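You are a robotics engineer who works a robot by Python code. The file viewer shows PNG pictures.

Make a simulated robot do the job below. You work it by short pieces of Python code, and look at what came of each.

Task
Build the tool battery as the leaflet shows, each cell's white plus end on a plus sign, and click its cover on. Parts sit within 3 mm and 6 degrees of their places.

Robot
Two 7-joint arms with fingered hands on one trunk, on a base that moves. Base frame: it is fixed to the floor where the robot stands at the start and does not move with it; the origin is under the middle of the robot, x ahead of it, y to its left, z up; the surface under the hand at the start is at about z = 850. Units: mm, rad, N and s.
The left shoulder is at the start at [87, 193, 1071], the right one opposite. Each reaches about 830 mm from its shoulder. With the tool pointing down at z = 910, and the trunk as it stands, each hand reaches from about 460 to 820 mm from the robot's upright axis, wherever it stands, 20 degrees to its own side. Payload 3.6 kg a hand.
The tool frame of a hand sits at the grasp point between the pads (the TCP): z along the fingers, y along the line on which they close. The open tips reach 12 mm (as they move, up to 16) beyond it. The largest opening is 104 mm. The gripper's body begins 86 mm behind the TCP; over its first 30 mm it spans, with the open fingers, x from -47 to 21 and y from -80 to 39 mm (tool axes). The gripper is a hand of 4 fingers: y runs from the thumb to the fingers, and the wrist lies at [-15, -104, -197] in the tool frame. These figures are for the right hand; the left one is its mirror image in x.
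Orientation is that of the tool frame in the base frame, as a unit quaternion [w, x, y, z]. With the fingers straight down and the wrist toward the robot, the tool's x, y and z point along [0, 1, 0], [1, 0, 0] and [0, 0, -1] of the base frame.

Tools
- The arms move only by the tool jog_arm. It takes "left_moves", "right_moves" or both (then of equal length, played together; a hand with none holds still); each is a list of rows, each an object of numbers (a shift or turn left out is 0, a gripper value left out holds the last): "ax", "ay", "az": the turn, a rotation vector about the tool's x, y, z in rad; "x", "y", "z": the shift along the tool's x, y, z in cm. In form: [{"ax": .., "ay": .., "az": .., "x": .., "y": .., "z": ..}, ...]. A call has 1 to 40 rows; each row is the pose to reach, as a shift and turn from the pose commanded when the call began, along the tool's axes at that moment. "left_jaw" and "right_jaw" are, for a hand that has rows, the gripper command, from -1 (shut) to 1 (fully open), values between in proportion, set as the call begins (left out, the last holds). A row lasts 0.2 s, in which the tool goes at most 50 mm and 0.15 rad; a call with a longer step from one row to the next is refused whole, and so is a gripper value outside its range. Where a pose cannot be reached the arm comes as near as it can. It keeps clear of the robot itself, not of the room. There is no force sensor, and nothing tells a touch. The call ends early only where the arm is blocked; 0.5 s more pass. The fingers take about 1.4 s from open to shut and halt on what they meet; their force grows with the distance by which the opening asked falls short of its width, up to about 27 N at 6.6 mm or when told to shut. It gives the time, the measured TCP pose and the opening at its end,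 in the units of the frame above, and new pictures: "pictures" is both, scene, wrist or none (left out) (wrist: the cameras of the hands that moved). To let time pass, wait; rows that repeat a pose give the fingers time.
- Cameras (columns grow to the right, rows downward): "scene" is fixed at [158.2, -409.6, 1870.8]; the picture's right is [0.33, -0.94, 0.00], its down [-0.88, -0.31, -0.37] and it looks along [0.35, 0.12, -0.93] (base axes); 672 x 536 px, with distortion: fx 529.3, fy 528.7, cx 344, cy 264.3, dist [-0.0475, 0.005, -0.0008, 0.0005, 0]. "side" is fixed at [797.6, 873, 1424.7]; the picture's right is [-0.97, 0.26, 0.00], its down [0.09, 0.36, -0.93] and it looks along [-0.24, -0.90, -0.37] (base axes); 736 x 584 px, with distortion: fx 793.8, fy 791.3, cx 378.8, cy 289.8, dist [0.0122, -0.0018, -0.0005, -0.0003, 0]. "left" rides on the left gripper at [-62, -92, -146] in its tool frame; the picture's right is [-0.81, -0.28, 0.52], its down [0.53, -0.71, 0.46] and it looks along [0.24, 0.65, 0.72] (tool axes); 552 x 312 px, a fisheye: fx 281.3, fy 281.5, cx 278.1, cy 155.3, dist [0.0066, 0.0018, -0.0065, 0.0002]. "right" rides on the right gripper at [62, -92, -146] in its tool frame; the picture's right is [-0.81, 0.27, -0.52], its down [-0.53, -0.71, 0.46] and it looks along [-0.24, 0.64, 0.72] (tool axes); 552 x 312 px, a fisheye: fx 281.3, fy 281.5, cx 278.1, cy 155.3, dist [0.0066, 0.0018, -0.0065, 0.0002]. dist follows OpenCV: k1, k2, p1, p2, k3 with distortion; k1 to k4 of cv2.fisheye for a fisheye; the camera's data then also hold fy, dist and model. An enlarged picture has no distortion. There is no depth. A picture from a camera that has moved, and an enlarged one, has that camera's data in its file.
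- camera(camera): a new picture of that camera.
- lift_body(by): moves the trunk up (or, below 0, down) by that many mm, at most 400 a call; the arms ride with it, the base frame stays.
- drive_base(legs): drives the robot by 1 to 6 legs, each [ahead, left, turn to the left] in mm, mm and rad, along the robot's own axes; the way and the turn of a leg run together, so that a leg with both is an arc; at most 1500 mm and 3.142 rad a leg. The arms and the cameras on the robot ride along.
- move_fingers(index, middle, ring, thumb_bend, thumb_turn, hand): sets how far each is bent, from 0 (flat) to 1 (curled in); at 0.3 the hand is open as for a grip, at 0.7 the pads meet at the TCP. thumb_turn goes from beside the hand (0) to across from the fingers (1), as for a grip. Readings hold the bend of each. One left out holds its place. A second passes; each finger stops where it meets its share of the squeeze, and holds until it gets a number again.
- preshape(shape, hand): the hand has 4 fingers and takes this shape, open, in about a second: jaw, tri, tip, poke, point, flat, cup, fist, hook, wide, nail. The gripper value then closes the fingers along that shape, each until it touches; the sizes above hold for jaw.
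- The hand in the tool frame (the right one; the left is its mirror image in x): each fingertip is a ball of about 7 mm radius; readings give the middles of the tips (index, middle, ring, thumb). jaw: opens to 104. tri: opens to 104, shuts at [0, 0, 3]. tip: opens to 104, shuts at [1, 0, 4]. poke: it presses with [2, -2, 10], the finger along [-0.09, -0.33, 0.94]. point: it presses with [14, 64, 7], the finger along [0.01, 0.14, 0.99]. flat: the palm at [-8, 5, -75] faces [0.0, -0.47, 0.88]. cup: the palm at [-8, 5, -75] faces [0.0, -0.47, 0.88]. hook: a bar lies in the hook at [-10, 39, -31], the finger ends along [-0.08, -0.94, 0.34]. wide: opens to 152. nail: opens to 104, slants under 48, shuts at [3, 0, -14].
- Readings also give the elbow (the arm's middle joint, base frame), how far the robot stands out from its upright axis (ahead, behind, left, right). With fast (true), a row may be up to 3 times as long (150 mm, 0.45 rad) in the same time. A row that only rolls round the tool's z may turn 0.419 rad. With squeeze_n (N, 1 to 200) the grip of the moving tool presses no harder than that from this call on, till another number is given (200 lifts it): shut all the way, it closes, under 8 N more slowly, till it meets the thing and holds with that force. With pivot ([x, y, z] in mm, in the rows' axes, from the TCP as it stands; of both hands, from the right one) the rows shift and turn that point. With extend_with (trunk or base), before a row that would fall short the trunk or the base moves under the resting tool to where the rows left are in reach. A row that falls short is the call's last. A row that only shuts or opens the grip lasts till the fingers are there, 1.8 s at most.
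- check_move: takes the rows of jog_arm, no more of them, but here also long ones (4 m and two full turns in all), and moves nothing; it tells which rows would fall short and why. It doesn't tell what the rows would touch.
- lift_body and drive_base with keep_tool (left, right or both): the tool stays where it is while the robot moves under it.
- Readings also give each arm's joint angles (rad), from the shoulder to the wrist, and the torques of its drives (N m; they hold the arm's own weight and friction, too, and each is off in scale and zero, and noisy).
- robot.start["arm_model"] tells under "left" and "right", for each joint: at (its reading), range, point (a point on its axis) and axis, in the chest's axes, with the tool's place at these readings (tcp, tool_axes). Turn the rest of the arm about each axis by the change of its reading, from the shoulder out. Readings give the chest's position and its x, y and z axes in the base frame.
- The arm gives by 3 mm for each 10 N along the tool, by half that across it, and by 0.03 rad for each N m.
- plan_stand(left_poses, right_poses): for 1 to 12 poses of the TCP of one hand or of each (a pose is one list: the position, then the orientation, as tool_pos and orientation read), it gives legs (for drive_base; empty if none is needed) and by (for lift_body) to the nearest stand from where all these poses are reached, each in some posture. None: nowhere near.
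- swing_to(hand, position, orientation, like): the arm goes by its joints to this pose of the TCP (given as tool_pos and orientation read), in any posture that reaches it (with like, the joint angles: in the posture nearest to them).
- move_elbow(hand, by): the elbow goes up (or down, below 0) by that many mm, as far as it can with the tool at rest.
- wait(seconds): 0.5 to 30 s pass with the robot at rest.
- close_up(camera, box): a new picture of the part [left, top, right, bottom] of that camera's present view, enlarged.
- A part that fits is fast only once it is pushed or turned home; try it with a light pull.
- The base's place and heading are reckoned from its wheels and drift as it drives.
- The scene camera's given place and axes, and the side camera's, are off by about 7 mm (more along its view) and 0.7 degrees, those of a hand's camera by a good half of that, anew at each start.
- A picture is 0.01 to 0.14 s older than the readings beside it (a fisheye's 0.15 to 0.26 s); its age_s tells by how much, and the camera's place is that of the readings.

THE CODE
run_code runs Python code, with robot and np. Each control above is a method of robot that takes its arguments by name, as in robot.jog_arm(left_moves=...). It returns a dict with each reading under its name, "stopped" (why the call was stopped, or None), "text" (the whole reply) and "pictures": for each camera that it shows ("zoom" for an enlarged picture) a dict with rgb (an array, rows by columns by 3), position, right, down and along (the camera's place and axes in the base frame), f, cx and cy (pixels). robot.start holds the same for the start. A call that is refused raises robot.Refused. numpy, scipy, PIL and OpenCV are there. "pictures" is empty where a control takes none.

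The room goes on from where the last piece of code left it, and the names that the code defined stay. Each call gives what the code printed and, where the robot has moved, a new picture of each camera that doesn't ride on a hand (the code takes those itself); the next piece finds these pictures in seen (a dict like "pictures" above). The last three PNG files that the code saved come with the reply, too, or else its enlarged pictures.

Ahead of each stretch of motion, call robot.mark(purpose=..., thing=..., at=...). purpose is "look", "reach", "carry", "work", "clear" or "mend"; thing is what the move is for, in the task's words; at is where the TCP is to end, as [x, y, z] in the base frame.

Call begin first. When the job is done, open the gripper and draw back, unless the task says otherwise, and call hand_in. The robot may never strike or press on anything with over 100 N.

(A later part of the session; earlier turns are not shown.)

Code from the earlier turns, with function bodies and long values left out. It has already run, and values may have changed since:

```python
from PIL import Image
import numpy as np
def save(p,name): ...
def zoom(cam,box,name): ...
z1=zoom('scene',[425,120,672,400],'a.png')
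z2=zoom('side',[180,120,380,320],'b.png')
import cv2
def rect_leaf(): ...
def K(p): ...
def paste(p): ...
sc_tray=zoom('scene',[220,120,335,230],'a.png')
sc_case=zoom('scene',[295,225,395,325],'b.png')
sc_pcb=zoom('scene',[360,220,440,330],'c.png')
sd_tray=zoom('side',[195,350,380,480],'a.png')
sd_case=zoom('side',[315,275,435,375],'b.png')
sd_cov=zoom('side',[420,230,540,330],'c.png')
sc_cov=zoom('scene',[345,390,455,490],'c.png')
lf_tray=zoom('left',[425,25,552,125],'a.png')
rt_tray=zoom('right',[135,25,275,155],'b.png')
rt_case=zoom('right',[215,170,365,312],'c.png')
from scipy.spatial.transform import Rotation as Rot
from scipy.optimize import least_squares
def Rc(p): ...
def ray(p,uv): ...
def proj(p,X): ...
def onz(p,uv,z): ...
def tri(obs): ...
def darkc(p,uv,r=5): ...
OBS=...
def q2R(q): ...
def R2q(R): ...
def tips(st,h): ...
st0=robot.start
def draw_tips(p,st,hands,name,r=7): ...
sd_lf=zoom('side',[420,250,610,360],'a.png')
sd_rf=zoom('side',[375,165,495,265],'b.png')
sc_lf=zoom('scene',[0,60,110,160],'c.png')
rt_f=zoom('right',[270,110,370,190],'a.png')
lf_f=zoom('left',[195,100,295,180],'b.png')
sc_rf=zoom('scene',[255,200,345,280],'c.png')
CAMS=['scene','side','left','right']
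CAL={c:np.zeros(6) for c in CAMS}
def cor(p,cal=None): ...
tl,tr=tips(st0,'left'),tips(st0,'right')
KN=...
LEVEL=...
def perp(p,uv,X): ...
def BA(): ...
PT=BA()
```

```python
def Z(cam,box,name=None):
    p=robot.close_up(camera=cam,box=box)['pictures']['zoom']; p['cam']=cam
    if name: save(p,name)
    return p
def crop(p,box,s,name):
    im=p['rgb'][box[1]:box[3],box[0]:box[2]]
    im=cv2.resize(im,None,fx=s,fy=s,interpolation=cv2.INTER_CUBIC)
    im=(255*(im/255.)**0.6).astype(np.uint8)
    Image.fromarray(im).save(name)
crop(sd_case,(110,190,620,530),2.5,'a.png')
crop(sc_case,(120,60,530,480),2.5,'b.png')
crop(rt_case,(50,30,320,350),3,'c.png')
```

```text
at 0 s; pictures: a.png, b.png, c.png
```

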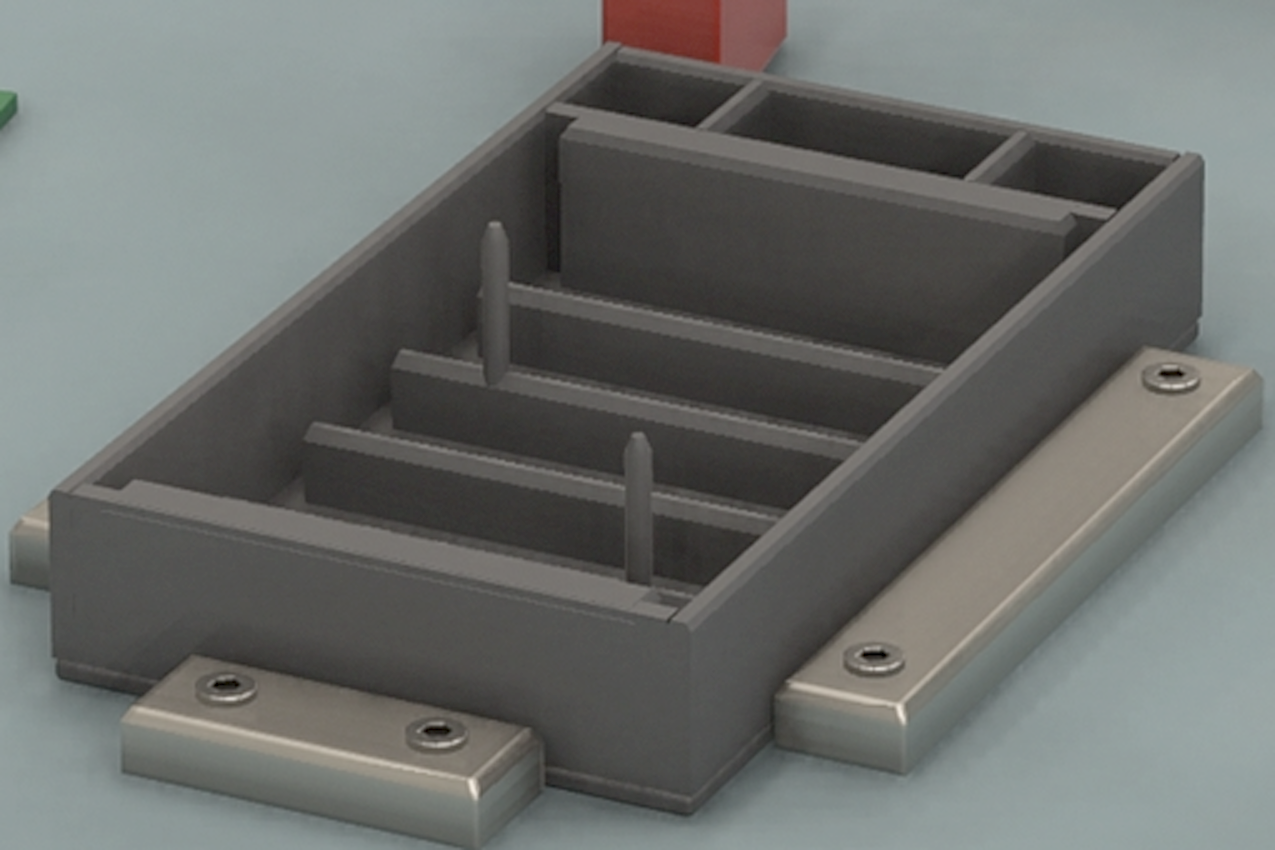

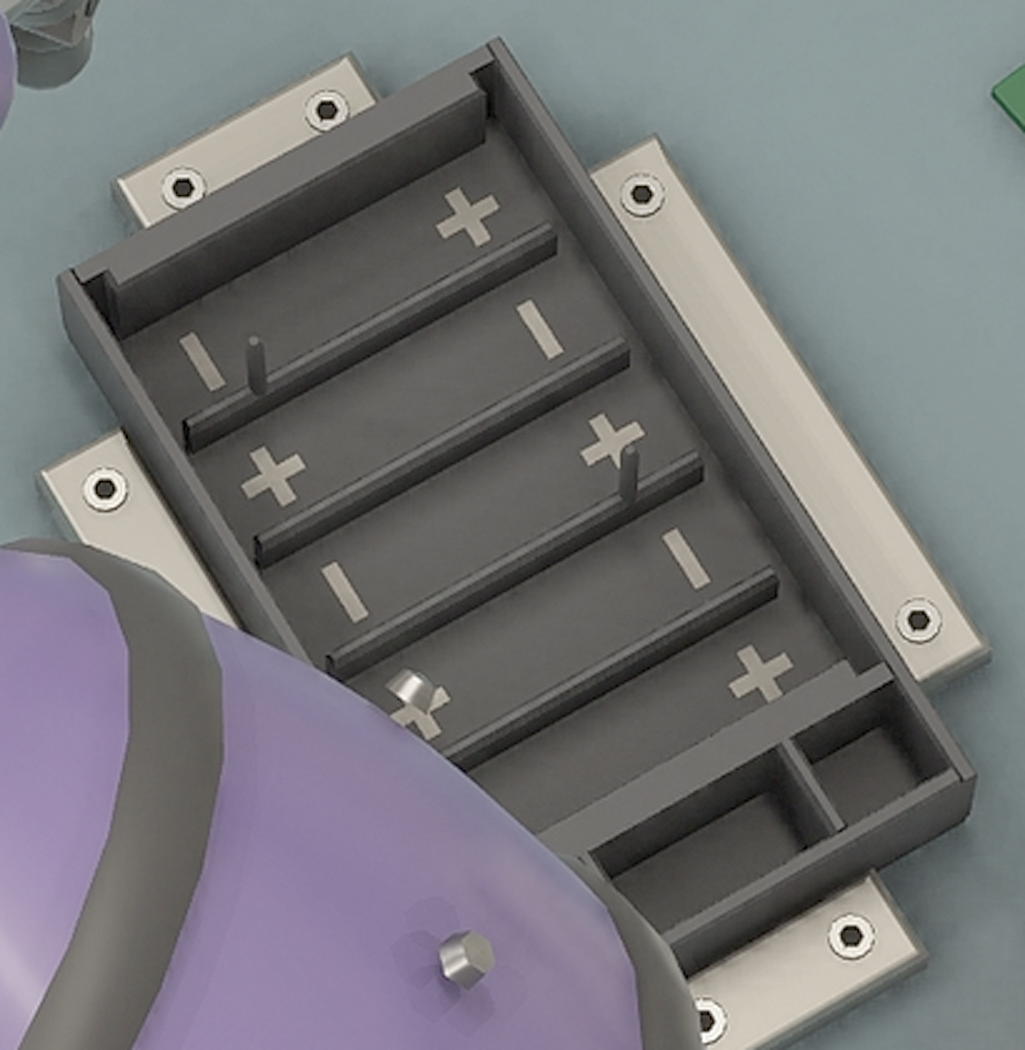

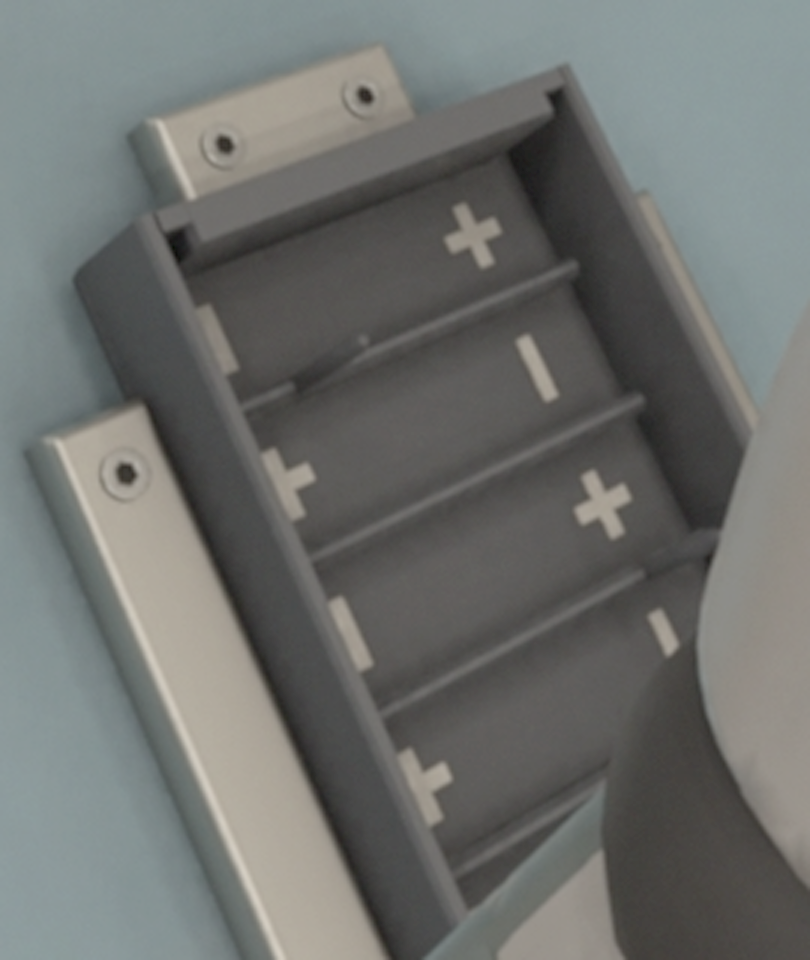

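```python
def frame(o,ang):
    a=np.array([np.cos(ang),np.sin(ang),0]); b=np.array([-np.sin(ang),np.cos(ang),0]); return np.array(o,float),np.array([a,b,[0,0,1]]).T
def W(F,p): return F[0]+np.array(p,float)@F[1].T
def L(F,X): return (np.array(X,float)-F[0])@F[1]
def ortho(p,F,z,xr,yr,s,name=None,grid=10,gam=0.6,axes=(0,1),ret=False,corr=True):
    q=cor(p) if corr else p
    xs=np.arange(xr[0],xr[1],1/s); ys=np.arange(yr[1],yr[0],-1/s)
    xx,yy=np.meshgrid(xs,ys); P=np.zeros(xx.shape+(3,)); P[...,axes[0]]=xx;P[...,axes[1]]=yy;P[...,3-sum(axes)]=z
    uv=proj(q,W(F,P)).astype(np.float32)
    im=cv2.remap(p['rgb'],uv[...,0],uv[...,1],cv2.INTER_CUBIC)
    if ret: return im,xs,ys
    im=(255*(im/255.)**gam).astype(np.uint8)
    if grid:
        ov=im.copy()
        for x in np.arange(np.ceil(xr[0]/grid)*grid,xr[1],grid):
            u=int(round((x-xr[0])*s)); cv2.line(ov,(u,0),(u,im.shape[0]),(255,255,0),1)
        for y in np.arange(np.ceil(yr[0]/grid)*grid,yr[1],grid):
            v=int(round((yr[1]-y)*s)); cv2.line(ov,(0,v),(im.shape[1],v),(255,255,0),1)
        im=cv2.addWeighted(im,0.7,ov,0.3,0)
        for x in np.arange(np.ceil(xr[0]/grid)*grid,xr[1],grid):
            cv2.putText(im,'%g'%x,(int((x-xr[0])*s)+2,12),0,0.4,(255,255,0),1,cv2.LINE_AA)
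        for y in np.arange(np.ceil(yr[0]/grid)*grid,yr[1],grid):
            cv2.putText(im,'%g'%y,(2,int((yr[1]-y)*s)-2),0,0.4,(255,255,0),1,cv2.LINE_AA)
    if name: Image.fromarray(im).save(name)
    return im
d=PT['C_fr']-PT['C_fl']; ang=np.arctan2(d[1],d[0]); print(np.degrees(ang))
d2=PT['C_fl']-PT['C_nl']; print(np.degrees(np.arctan2(d2[1],d2[0]))-90)
d2=PT['T_fr']-PT['T_fl']; print(np.degrees(np.arctan2(d2[1],d2[0])))
o=(PT['C_nl']+PT['C_fr'])/2; o[2]=0
FC=frame(o,ang)
ortho(sc_case,FC,874.7,(-80,80),(-50,50),8,'a.png')
ortho(sd_case,FC,874.7,(-80,80),(-50,50),8,'b.png')
ortho(rt_case,FC,874.7,(-80,80),(-50,50),8,'c.png')
print(FC)
```

```text
-130.6531905731801
-130.4050083174065
-130.41975544956787
(array([ 500.81, -294.78,    0.  ]), array([[-0.65,  0.76,  0.  ],
       [-0.76, -0.65,  0.  ],
       [ 0.  ,  0.  ,  1.  ]]))
at 0 s; pictures: a.png, b.png, c.png
```

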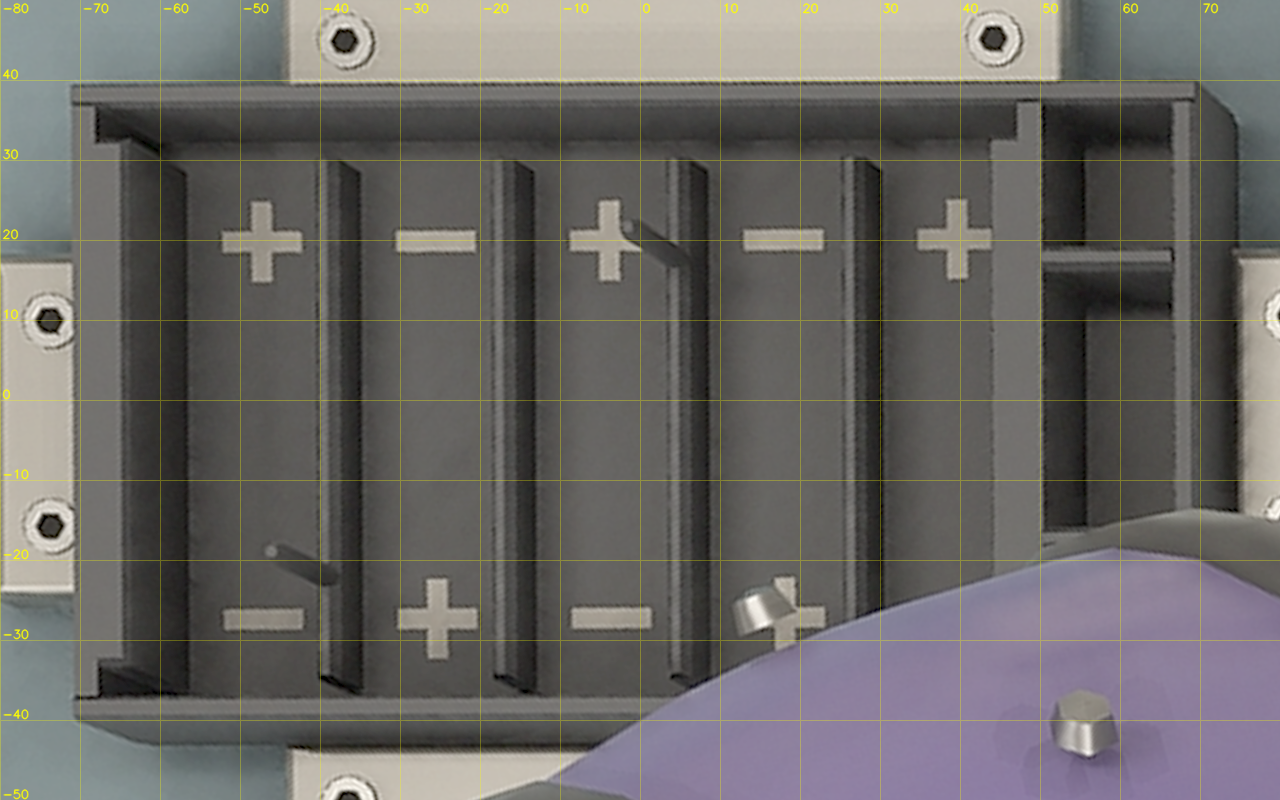

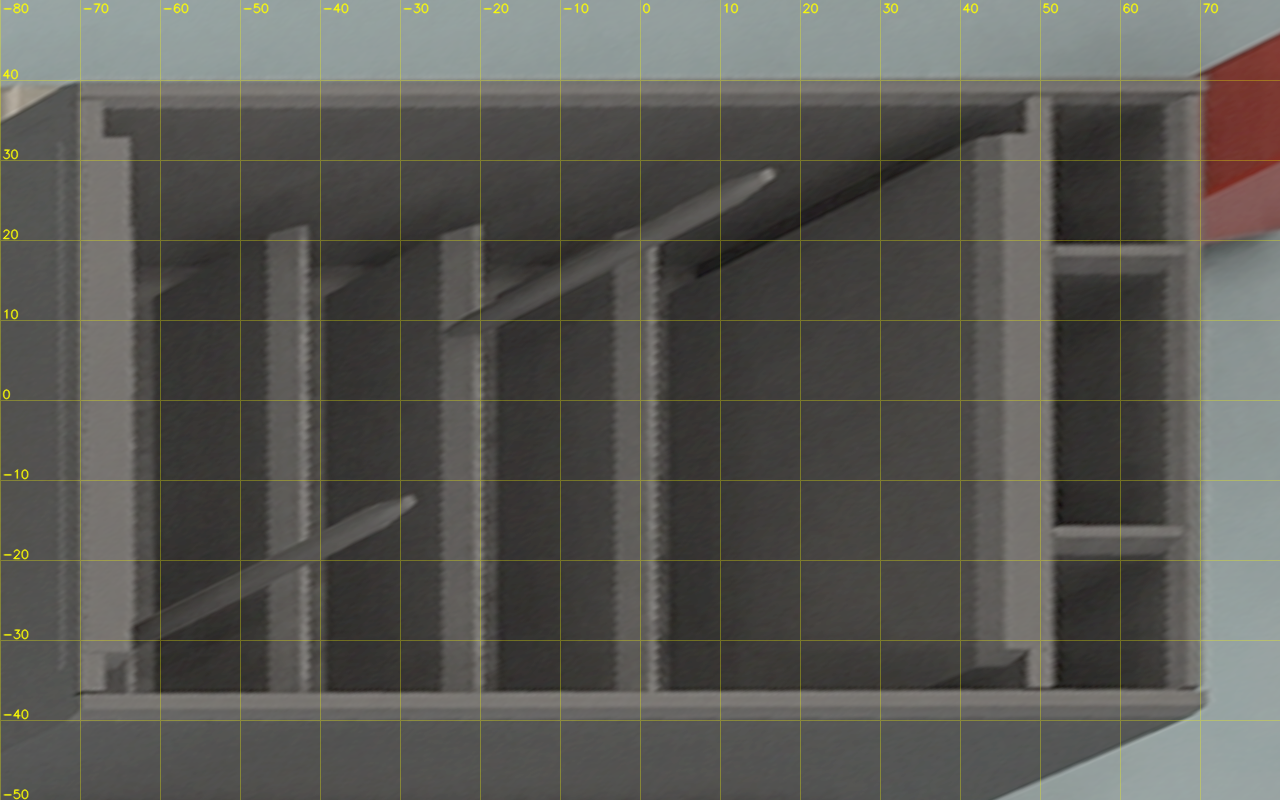

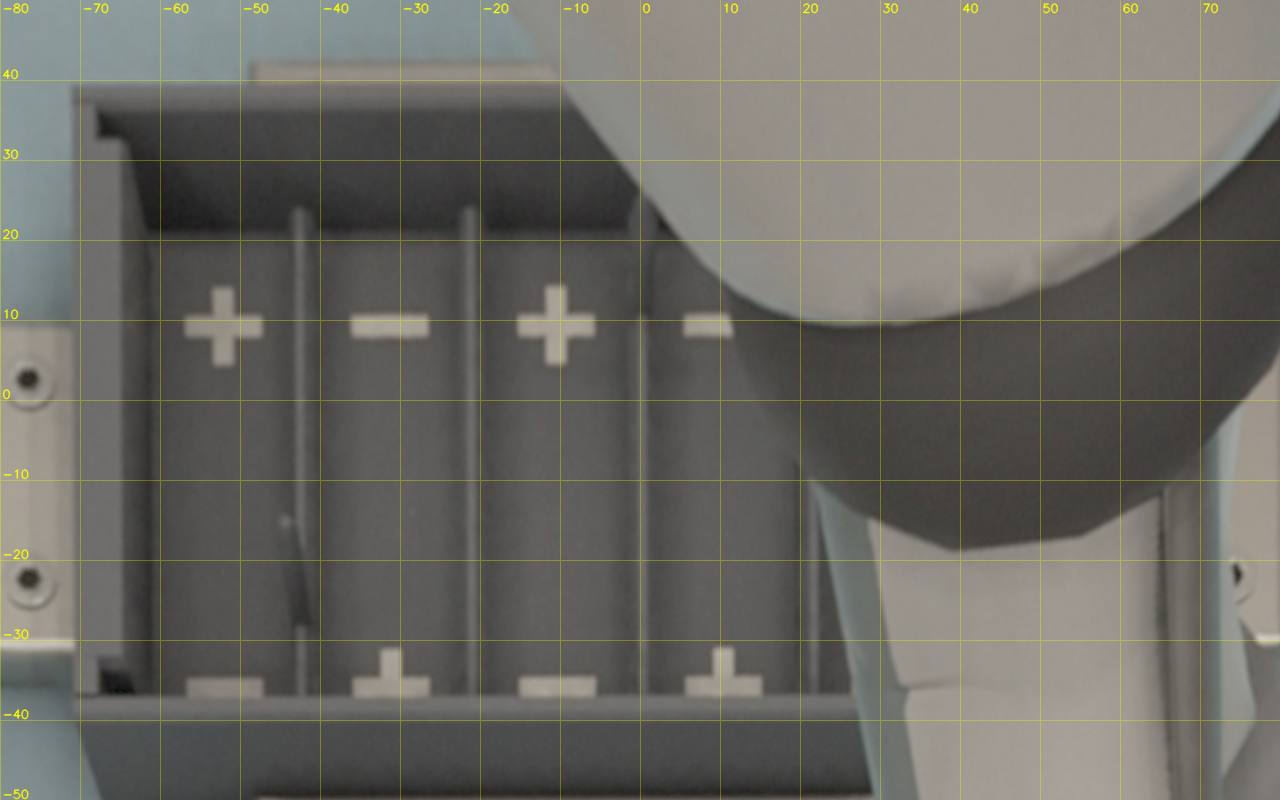

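```python
ang=np.radians(-130.5)
FC=frame(o,ang)
for k in PT: print(k,L(FC,PT[k]))
ortho(sc_tray,FC,888.4,(-420,-180),(-80,100),5,'a.png')
ortho(rt_tray,FC,888.4,(-420,-180),(-80,100),5,'b.png')
ortho(sd_tray,FC,888.4,(-420,-180),(-80,100),5,'c.png')
```

```text
T_nl [-381.9   -71.17  860.42]
T_fl [-382.2    56.14  860.41]
T_fr [-179.77   56.42  860.59]
T_nr [-179.57  -71.01  860.45]
S1a [-337.01   17.77  888.51]
S1b [-223.71   18.51  888.2 ]
S2a [-337.17   50.03  888.48]
S2b [-223.82   50.51  888.22]
F_ln [-79.35 -12.81 859.99]
F_lf [-79.4   13.29 859.9 ]
F_nl [-41.62 -48.   859.91]
C_fl [-70.62  39.63 874.59]
C_nl [-70.49 -39.25 874.89]
C_fr [ 70.49  39.25 874.62]
P1 [-43.3  -19.71 882.21]
P2 [  0.57  20.55 882.34]
at 0 s; pictures: a.png, b.png, c.png
```

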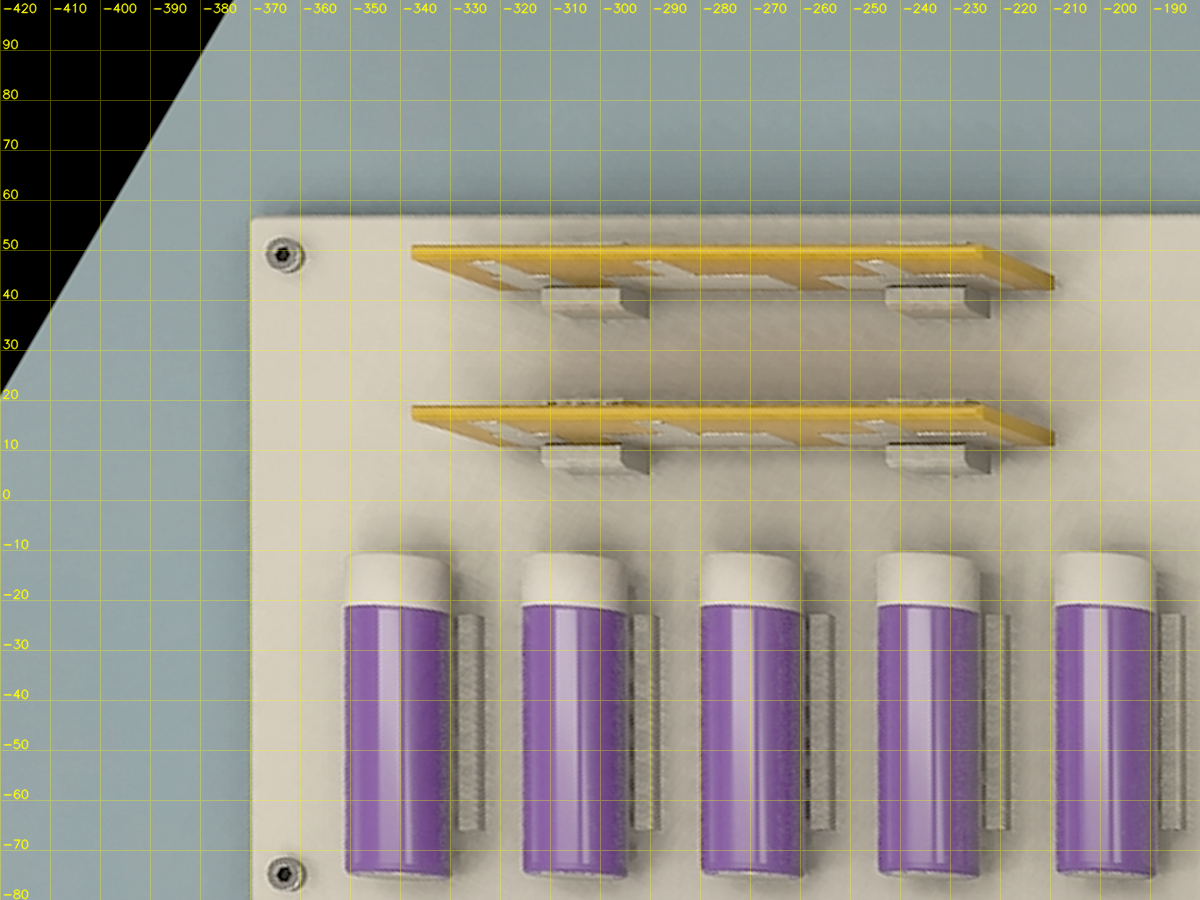

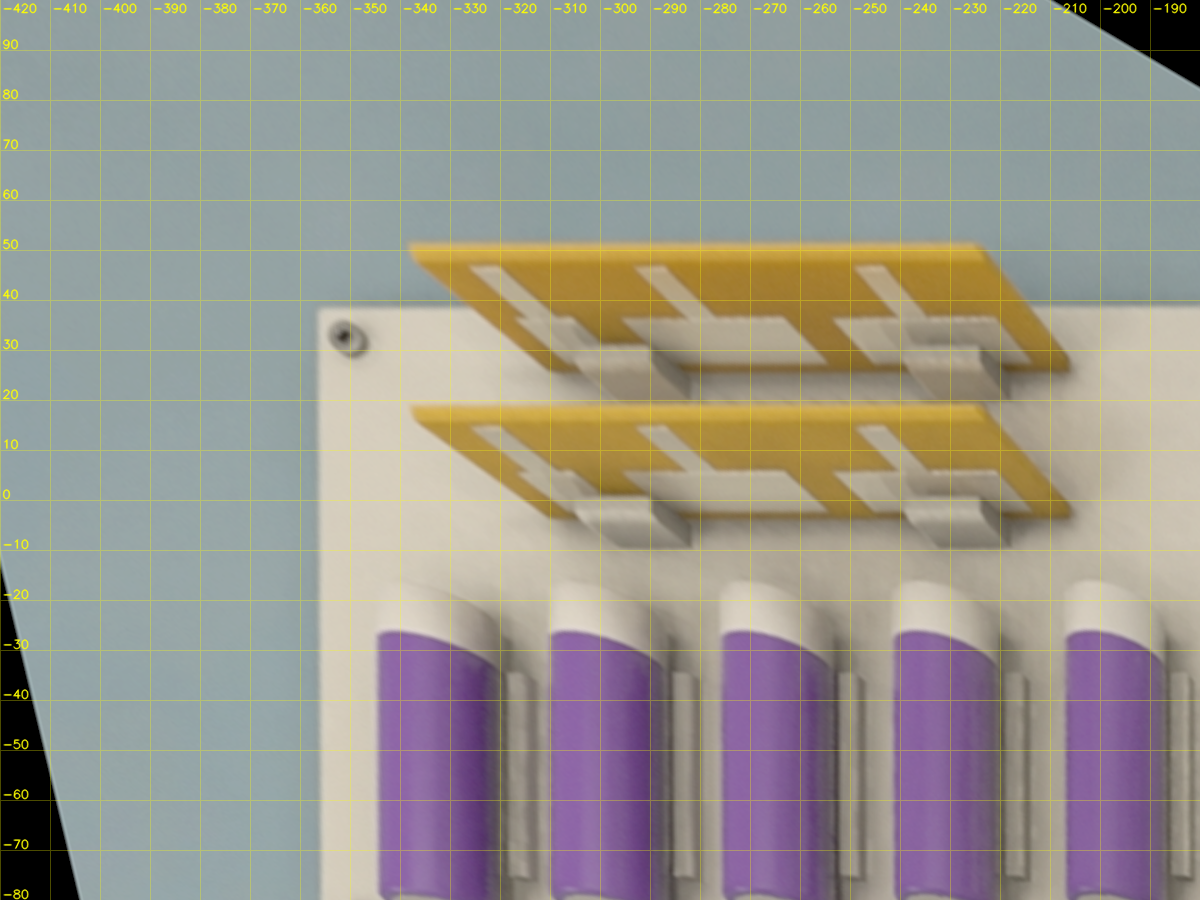

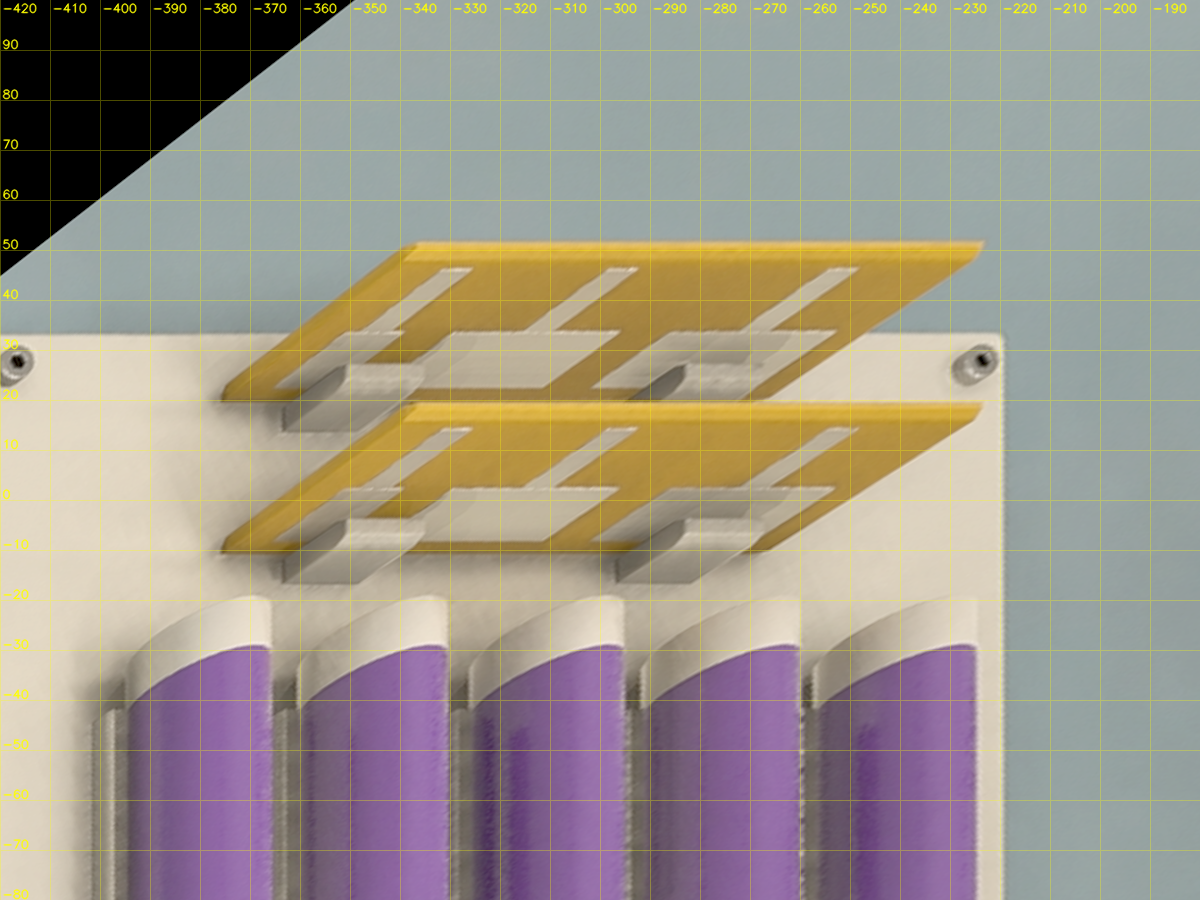

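```python
ortho(sc_tray,FC,867.6,(-390,-170),(-85,10),5.5,'a.png')
sd_pcb=Z('side',[272,275,395,373],'b.png')
sc_pcb2=Z('scene',[365,220,445,325])
ortho(sc_pcb2,FC,854,(-30,130),(20,160),7,'c.png')
```

```text
at 0 s; pictures: a.png, b.png, c.png
```

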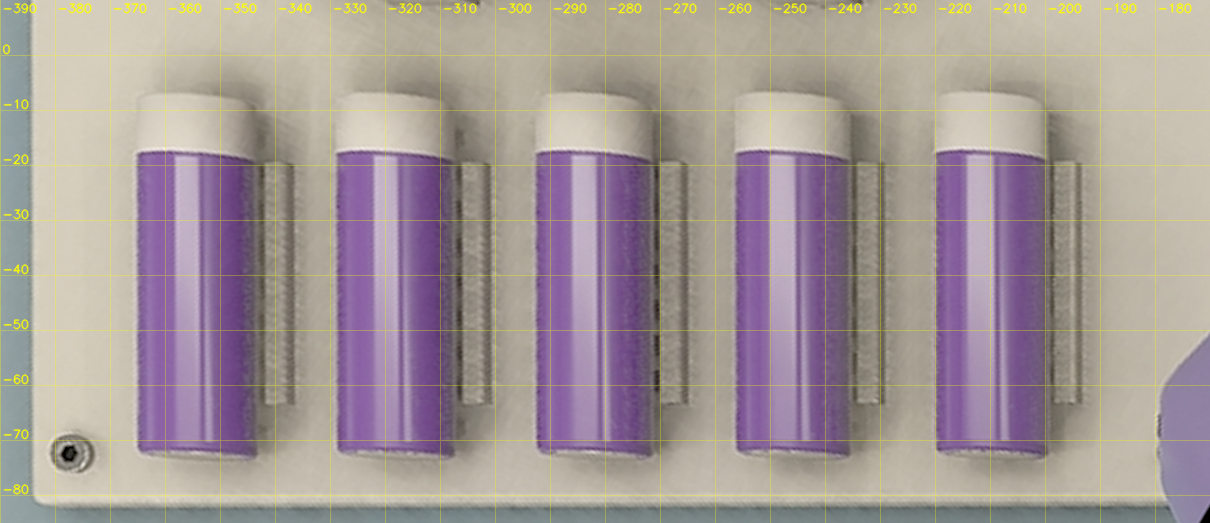

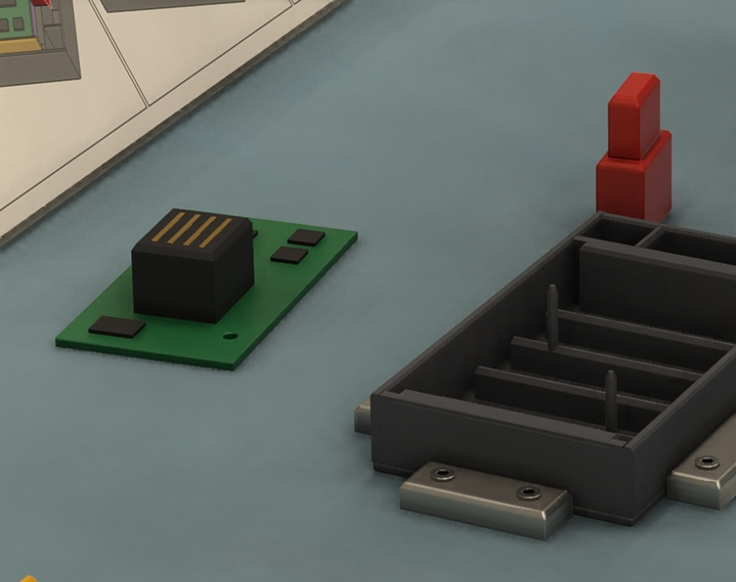

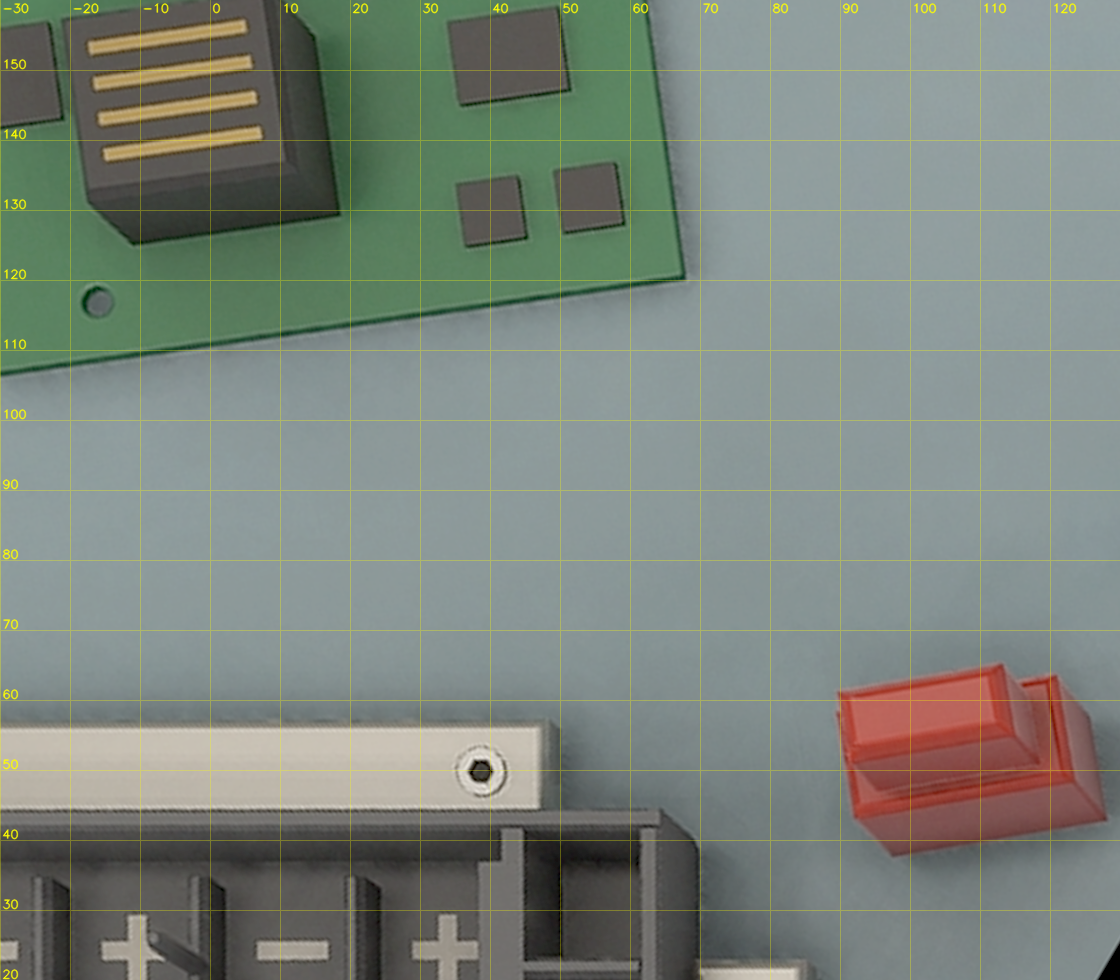

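```python
def T(*obs):
    X,r=tri([(cor(p),uv) for p,uv in obs]); return L(FC,X),r
for i,(a,b,c) in enumerate([((434,425),(97,126),(71,392)),((490,371),(123,190),(127,388)),((545,320),(151,257),(190,385)),((595,270),(180,325),(260,380)),((643,222),(211,399),(341,375))]):
    print('cell',i,T((sd_tray,a),(rt_tray,b),(lf_tray,c)))
print('pcb nl',T((sc_pcb,(232,113)),(sd_pcb,(233,363))))
print('pcb fl',T((sc_pcb,(329,40)),(sd_pcb,(56,340))))
print('pcb nr',T((sc_pcb,(383,278)),(sd_pcb,(357,232))))
print('hole',T((sc_pcb,(270,129)),(sd_pcb,(230,336))))
print('conn stripe near-left',T((sc_pcb,(310,107)),(sd_pcb,(200,247))))
print('conn stripe far-left',T((sc_pcb,(336,88)),(sd_pcb,(153,242))))
print('conn stripe near-right',T((sc_pcb,(344,144)),(sd_pcb,(229,217))))
print('conn base nl',T((sc_pcb,(293,127)),(sd_pcb,(216,323))))
print('latch top',T((sc_pcb,(301,419)),(sd_pcb,(636,83)),(rt_case,(488,432))))
print('case bottom',L(FC,onz(cor(sd_case),(387,515),852)),L(FC,onz(cor(sd_case),(387,515),851)))
print('plus',T((sc_case,(307,147)),(rt_case,(208,108))),T((sc_case,(365,237)),(rt_case,(251,198))))
crop(sd_pcb,(560,50,700,240),5,'a.png')
ortho(sc_pcb2,FC,854,(-50,80),(95,185),9,'b.png')
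ortho(sc_cov,FC,865,(180,340),(-110,100),5,'c.png')
```

```text
cell 0 (array([-353.47,  -72.16,  868.3 ]), array([0.14, 0.35, 0.29]))
cell 1 (array([-317.57,  -72.08,  868.08]), array([0.13, 0.05, 0.18]))
cell 2 (array([-281.28,  -72.43,  867.71]), array([0.27, 0.31, 0.05]))
cell 3 (array([-245.55,  -72.46,  868.25]), array([0.29, 0.2 , 0.09]))
cell 4 (array([-208.89,  -72.43,  868.28]), array([0.12, 0.11, 0.16]))
pcb nl (array([-30.81, 107.13, 853.57]), array([0.29, 0.29]))
pcb fl (array([-38.8 , 162.36, 853.31]), array([0.1, 0.1]))
pcb nr (array([ 67.22, 121.23, 853.94]), array([0.29, 0.29]))
hole (array([-15.76, 117.1 , 853.95]), array([0.13, 0.13]))
conn stripe near-left (array([ -8.35, 130.6 , 876.7 ]), array([0.22, 0.22]))
conn stripe far-left (array([-10.38, 145.24, 876.28]), array([0.33, 0.33]))
conn stripe near-right (array([ 13.59, 133.65, 877.17]), array([0.23, 0.23]))
conn base nl (array([-10.91, 125.34, 854.76]), array([0.52, 0.52]))
latch top (array([111.37,  46.99, 899.23]), array([0.31, 0.67, 0.71]))
case bottom [-70.37 -39.5  852.  ] [-68.6  -38.65 851.  ]
plus (array([-54.32,  24.08, 855.03]), array([0.23, 0.23])) (array([-10.17,  24.32, 854.62]), array([0.07, 0.07]))
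at 0 s; pictures: a.png, b.png, c.png
```

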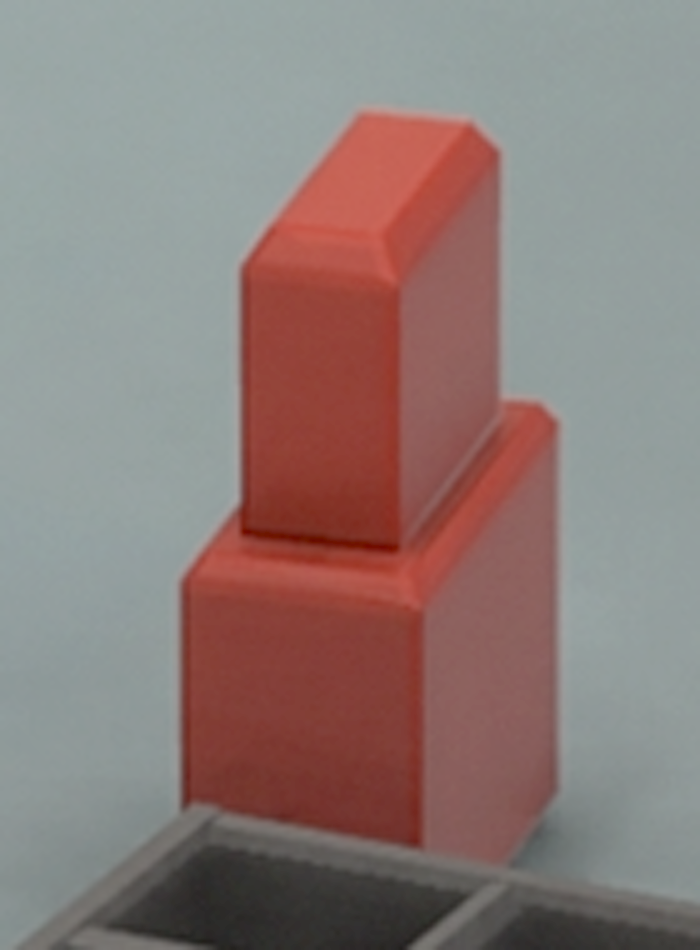

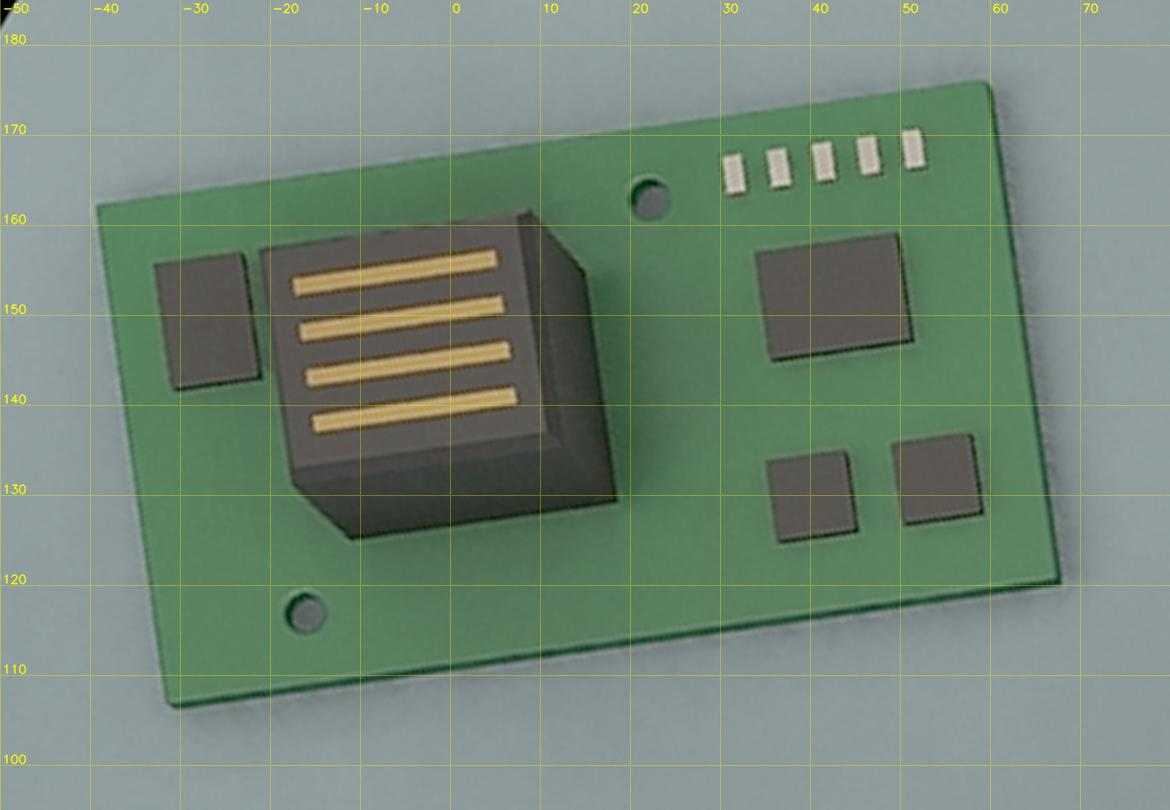

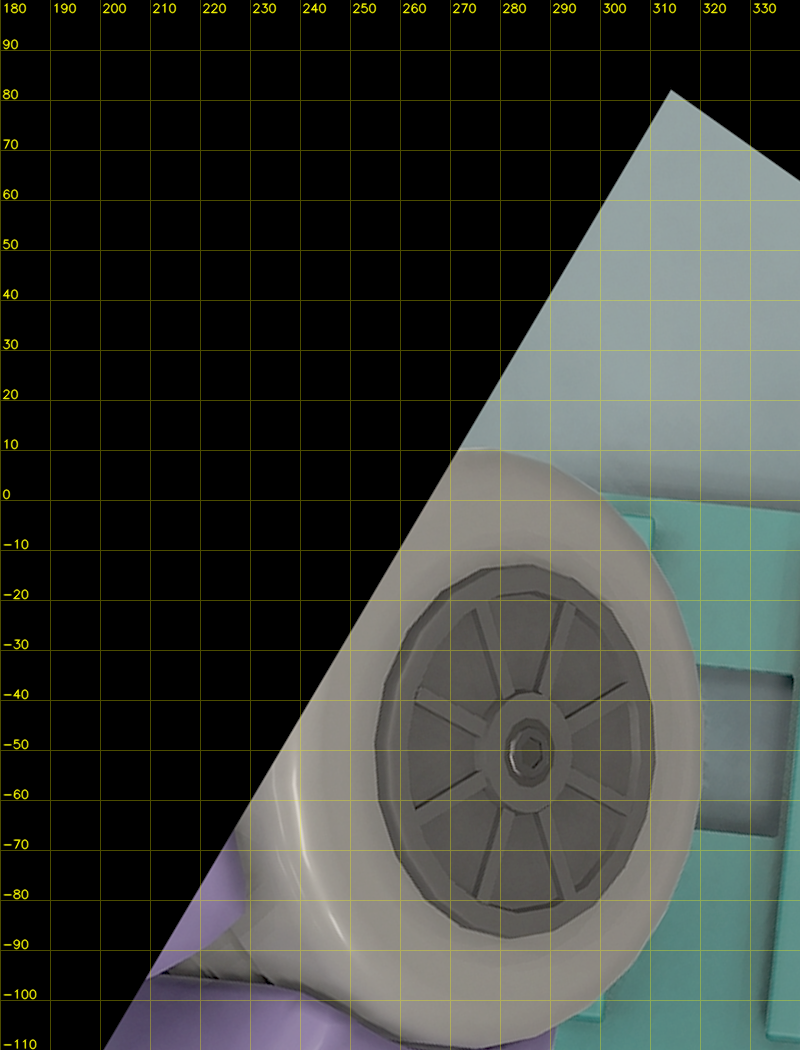

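```python
AM=robot.start['arm_model']
def fk(h,q,chest=None,full=False):
    m=AM[h]; R=np.eye(3); t=np.zeros(3); pts=[];axs=[]
    for i in range(7):
        ax=np.array(m['axis'][i]);ax=ax/np.linalg.norm(ax); p=np.array(m['point'][i])
        pts.append(R@p+t); axs.append(R@ax)
        Ri=Rot.from_rotvec(ax*(q[i]-m['at'][i])).as_matrix()
        t=R@(p-Ri@p)+t; R=R@Ri
    P=R@np.array(m['tcp'])+t; Rt=R@np.array(m['tool_axes']).T
    cp,cR=chest if chest is not None else CH
    if full: return cp+cR@P,cR@Rt,cp+np.array(pts)@cR.T,np.array(axs)@cR.T
    return cp+cR@P,cR@Rt
def chest_of(st): return np.array(st['chest position']),np.array(st['chest axes']).T
CH=chest_of(st0)
print(fk('right',st0['right_joint angles']))
def Rdown(psi,tx=0,ty=0):
    y=np.array([np.cos(psi),np.sin(psi),0]); z=np.array([0,0,-1.]); x=np.cross(y,z)
    return np.array([x,y,z]).T@Rot.from_rotvec([tx,ty,0]).as_matrix()
def ik(h,P,R,q0,chest=None,it=60):
    lo,hi=np.array(AM[h]['range']).T; q=np.clip(np.array(q0,float),lo,hi)
    for _ in range(it):
        p,r,pts,axs=fk(h,q,chest,True)
        e=np.concatenate([(P-p)/300,Rot.from_matrix(R@r.T).as_rotvec()])
        if np.linalg.norm(e)<1e-3: break
        J=np.vstack([np.cross(axs,p-pts).T/300,axs.T]); free=np.ones(7,bool)
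        for k in range(3):
            Jf=J*free; dq=Jf.T@np.linalg.solve(Jf@Jf.T+2e-3*np.eye(6),e)
            bad=((q<=lo+1e-6)&(dq<0))|((q>=hi-1e-6)&(dq>0))
            if not (bad&free).any(): break
            free&=~bad
        n=np.abs(dq).max()
        q=np.clip(q+dq*min(1,0.4/max(n,1e-9)),lo,hi)
    return q,np.linalg.norm(e)
def yawrange(h,P,chest=None,tx=0,ty=0):
    q0=np.array(st0[h+'_joint angles']); q0,e=ik(h,P,Rdown(0,tx,ty),q0,chest,200); res=[]
    if e>5e-3: return ('no0',e)
    for sg in (-1,1):
        q=q0.copy(); last=0
        for d in range(5,300,5):
            q2,e=ik(h,P,Rdown(np.radians(sg*d),tx,ty),q,chest,25)
            if e>5e-3: break
            q=q2; last=sg*d
        res.append((last,q.round(1).tolist()))
    return res
PL={'strip':W(FC,(-280,34,885)),'cell2':W(FC,(-317,-40,868)),'case':W(FC,(-10,0,880)),'pcb':W(FC,(2,140,868)),'latch':W(FC,(111,47,890)),'cover':W(FC,(325,-70,865))}
for h in ('right','left'):
    for k,P in PL.items(): print(h,k,P,yawrange(h,P))
```

```text
(array([ 427.31, -207.87, 1042.89]), array([[-0.,  1.,  0.],
       [ 1.,  0., -0.],
       [-0.,  0., -1.]]))
right strip [ 708.51 -103.94  885.  ] [(-70, [2.1, -0.1, -1.0, 0.4, -2.8, 1.7, -1.5]), (30, [2.2, 0.5, -1.7, 1.1, -1.6, 0.9, -3.0])]
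right cell2 [676.27 -27.75 868.  ] [(-70, [2.0, -0.3, -1.1, 0.4, -2.7, 1.8, -1.4]), (40, [2.2, 0.4, -1.7, 1.2, -1.6, 0.9, -3.0])]
right case [ 507.31 -287.17  880.  ] [(-295, [2.6, 1.2, -2.1, 1.7, -1.0, 1.0, 2.3]), (25, [1.4, 1.3, -0.6, 2.0, -1.8, 1.2, -2.9])]
right pcb [ 605.97 -387.22  868.  ] [(-140, [2.2, 0.4, -1.8, 0.4, -1.8, 2.0, -0.8]), (10, [1.9, 1.2, -1.3, 1.5, -1.7, 1.0, -3.0])]
right latch [ 464.47 -409.7   890.  ] [(-295, [2.8, 1.5, -2.2, 1.5, -0.9, 1.3, 2.0]), (10, [1.2, 1.7, -0.7, 2.0, -1.6, 0.8, -3.0])]
right cover [ 236.52 -496.45  865.  ] [(-50, [1.6, 2.5, -1.4, 2.5, -2.2, 0.8, -1.8]), (90, [0.2, 2.4, -1.1, 1.7, -2.9, -1.3, -2.9])]
left strip [ 708.51 -103.94  885.  ] [(-50, [2.1, -0.2, -0.9, 0.3, 1.2, -1.1, -0.5]), (15, [2.1, -0.4, -1.2, 0.3, 0.6, -1.3, 1.0])]
left cell2 [676.27 -27.75 868.  ] [(-80, [2.0, -0.0, -1.0, 0.5, 1.5, -1.4, -1.0]), (55, [2.0, -0.3, -1.2, 0.5, 0.5, -1.7, 1.6])]
left case [ 507.31 -287.17  880.  ] ('no0', np.float64(0.17339231672864938))
left pcb [ 605.97 -387.22  868.  ] ('no0', np.float64(0.645154526289812))
left latch [ 464.47 -409.7   890.  ] ('no0', np.float64(0.8085284168985857))
left cover [ 236.52 -496.45  865.  ] ('no0', np.float64(1.0698863743341454))
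at 0 s; pictures: none, as the robot has not moved
```

```python
ST=st0
def pose(st,h): return np.array(st[h+'_tool_pos'],float),q2R(st[h+'_orientation'])
def row_of(P0,R0,P,R,prev=None):
    s=R0.T@(np.array(P)-P0)/10; rv=Rot.from_matrix(R0.T@R).as_rotvec()
    if prev is not None:
        n=np.linalg.norm(rv)
        if n>1e-6:
            c=[rv*(n+2*np.pi*k)/n for k in (-1,0,1)]; rv=min(c,key=lambda v:np.linalg.norm(v-prev))
    return dict(x=float(s[0]),y=float(s[1]),z=float(s[2]),ax=float(rv[0]),ay=float(rv[1]),az=float(rv[2])),rv
def rows_of(P0,R0,poses):
    out=[];prev=np.zeros(3)
    for P,R in poses:
        r,prev=row_of(P0,R0,P,R,prev); out.append(r)
    return out
def chk(h,wps):
    P0,R0=pose(ST,h)
    r=robot.check_move(**{h+'_moves':rows_of(P0,R0,wps)}); return r
rd=np.radians
def wp(a,b,z,psi,tx=0,ty=0): return W(FC,(a,b,z)),Rdown(rd(psi),rd(tx),rd(ty))
r=chk('right',[wp(-280,50,950,-40.5),wp(-280,50,884,-40.5),wp(-280,50,930,-40.5),wp(-100,0,930,-130),wp(-10,-35,930,-220.5),wp(-10,-35,880,-220.5)]); print(r['text']); print([k for k in r])
for a in (-353,-281,-209):
    r=chk('right',[wp(a,-40,950,49.5),wp(a,-40,866,49.5),wp(a,-40,930,49.5),wp(-100,0,930,-40),wp(-10,0,930,-130.5),wp(-10,0,870,-130.5)]); print(a,r['text'])
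r=chk('right',[wp(-10,0,950,49.5),wp(-10,0,870,49.5)]); print(r['text'])
def pq(w): return list(map(float,w[0]))+list(map(float,R2q(w[1])))
print(robot.plan_stand(right_poses=[pq(wp(-353,-40,866,-130.5)),pq(wp(-209,-40,866,-130.5)),pq(wp(-317,-40,866,49.5)),pq(wp(-245,-40,866,49.5)),pq(wp(-10,0,870,-130.5)),pq(wp(-280,50,884,-40.5)),pq(wp(-10,-35,884,139.5))])['text'])
```

```text
every row is in reach
right fingertips at the last pose, as now bent (base frame): [[433.0, -231.0, 877.0], [443.0, -217.0, 876.0], [454.0, -205.0, 880.0], [526.0, -302.0, 878.0]]
['stopped', 'text', 'every row is in reach', 'right fingertips at the last pose, as now bent (base frame)', 'pictures']
-353 right hand would fall short: row 1, 2, 3, 4 (row 1: joint 7 at its end (1 is at the shoulder); short by 60.0 mm and 0.14 rad; another posture of the arm reaches the last pose; with extend_with the robot looks for a place from which the rows are in reach)
right fingertips at the last pose, as now bent (base frame): [[474.0, -335.0, 867.0], [461.0, -325.0, 866.0], [448.0, -314.0, 870.0], [546.0, -242.0, 868.0]]
-281 right hand would fall short: row 1, 2, 3, 4 (row 1: joint 7 at its end (1 is at the shoulder); short by 41.0 mm and 0.122 rad; another posture of the arm reaches the last pose; with extend_with the robot looks for a place from which the rows are in reach)
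right fingertips at the last pose, as now bent (base frame): [[474.0, -335.0, 867.0], [461.0, -325.0, 866.0], [448.0, -314.0, 870.0], [546.0, -242.0, 868.0]]
-209 right hand would fall short: row 1, 2, 3 (row 1: joint 7 at its end (1 is at the shoulder); short by 30.0 mm and 0.122 rad; another posture of the arm reaches the last pose; with extend_with the robot looks for a place from which the rows are in reach)
right fingertips at the last pose, as now bent (base frame): [[474.0, -335.0, 867.0], [461.0, -325.0, 866.0], [448.0, -314.0, 870.0], [546.0, -242.0, 868.0]]
right hand would fall short: row 1, 2 (row 1: joint 7 at its end (1 is at the shoulder); short by 46.0 mm and 0.262 rad; another posture of the arm reaches the last pose; with extend_with the robot looks for a place from which the rows are in reach)
right fingertips at the last pose, as now bent (base frame): [[541.0, -239.0, 867.0], [554.0, -249.0, 866.0], [567.0, -260.0, 870.0], [469.0, -332.0, 868.0]]
legs: [[225.0, 75.0, 0.0]]
by: 0.0
at 0 s; pictures: scene, side
```

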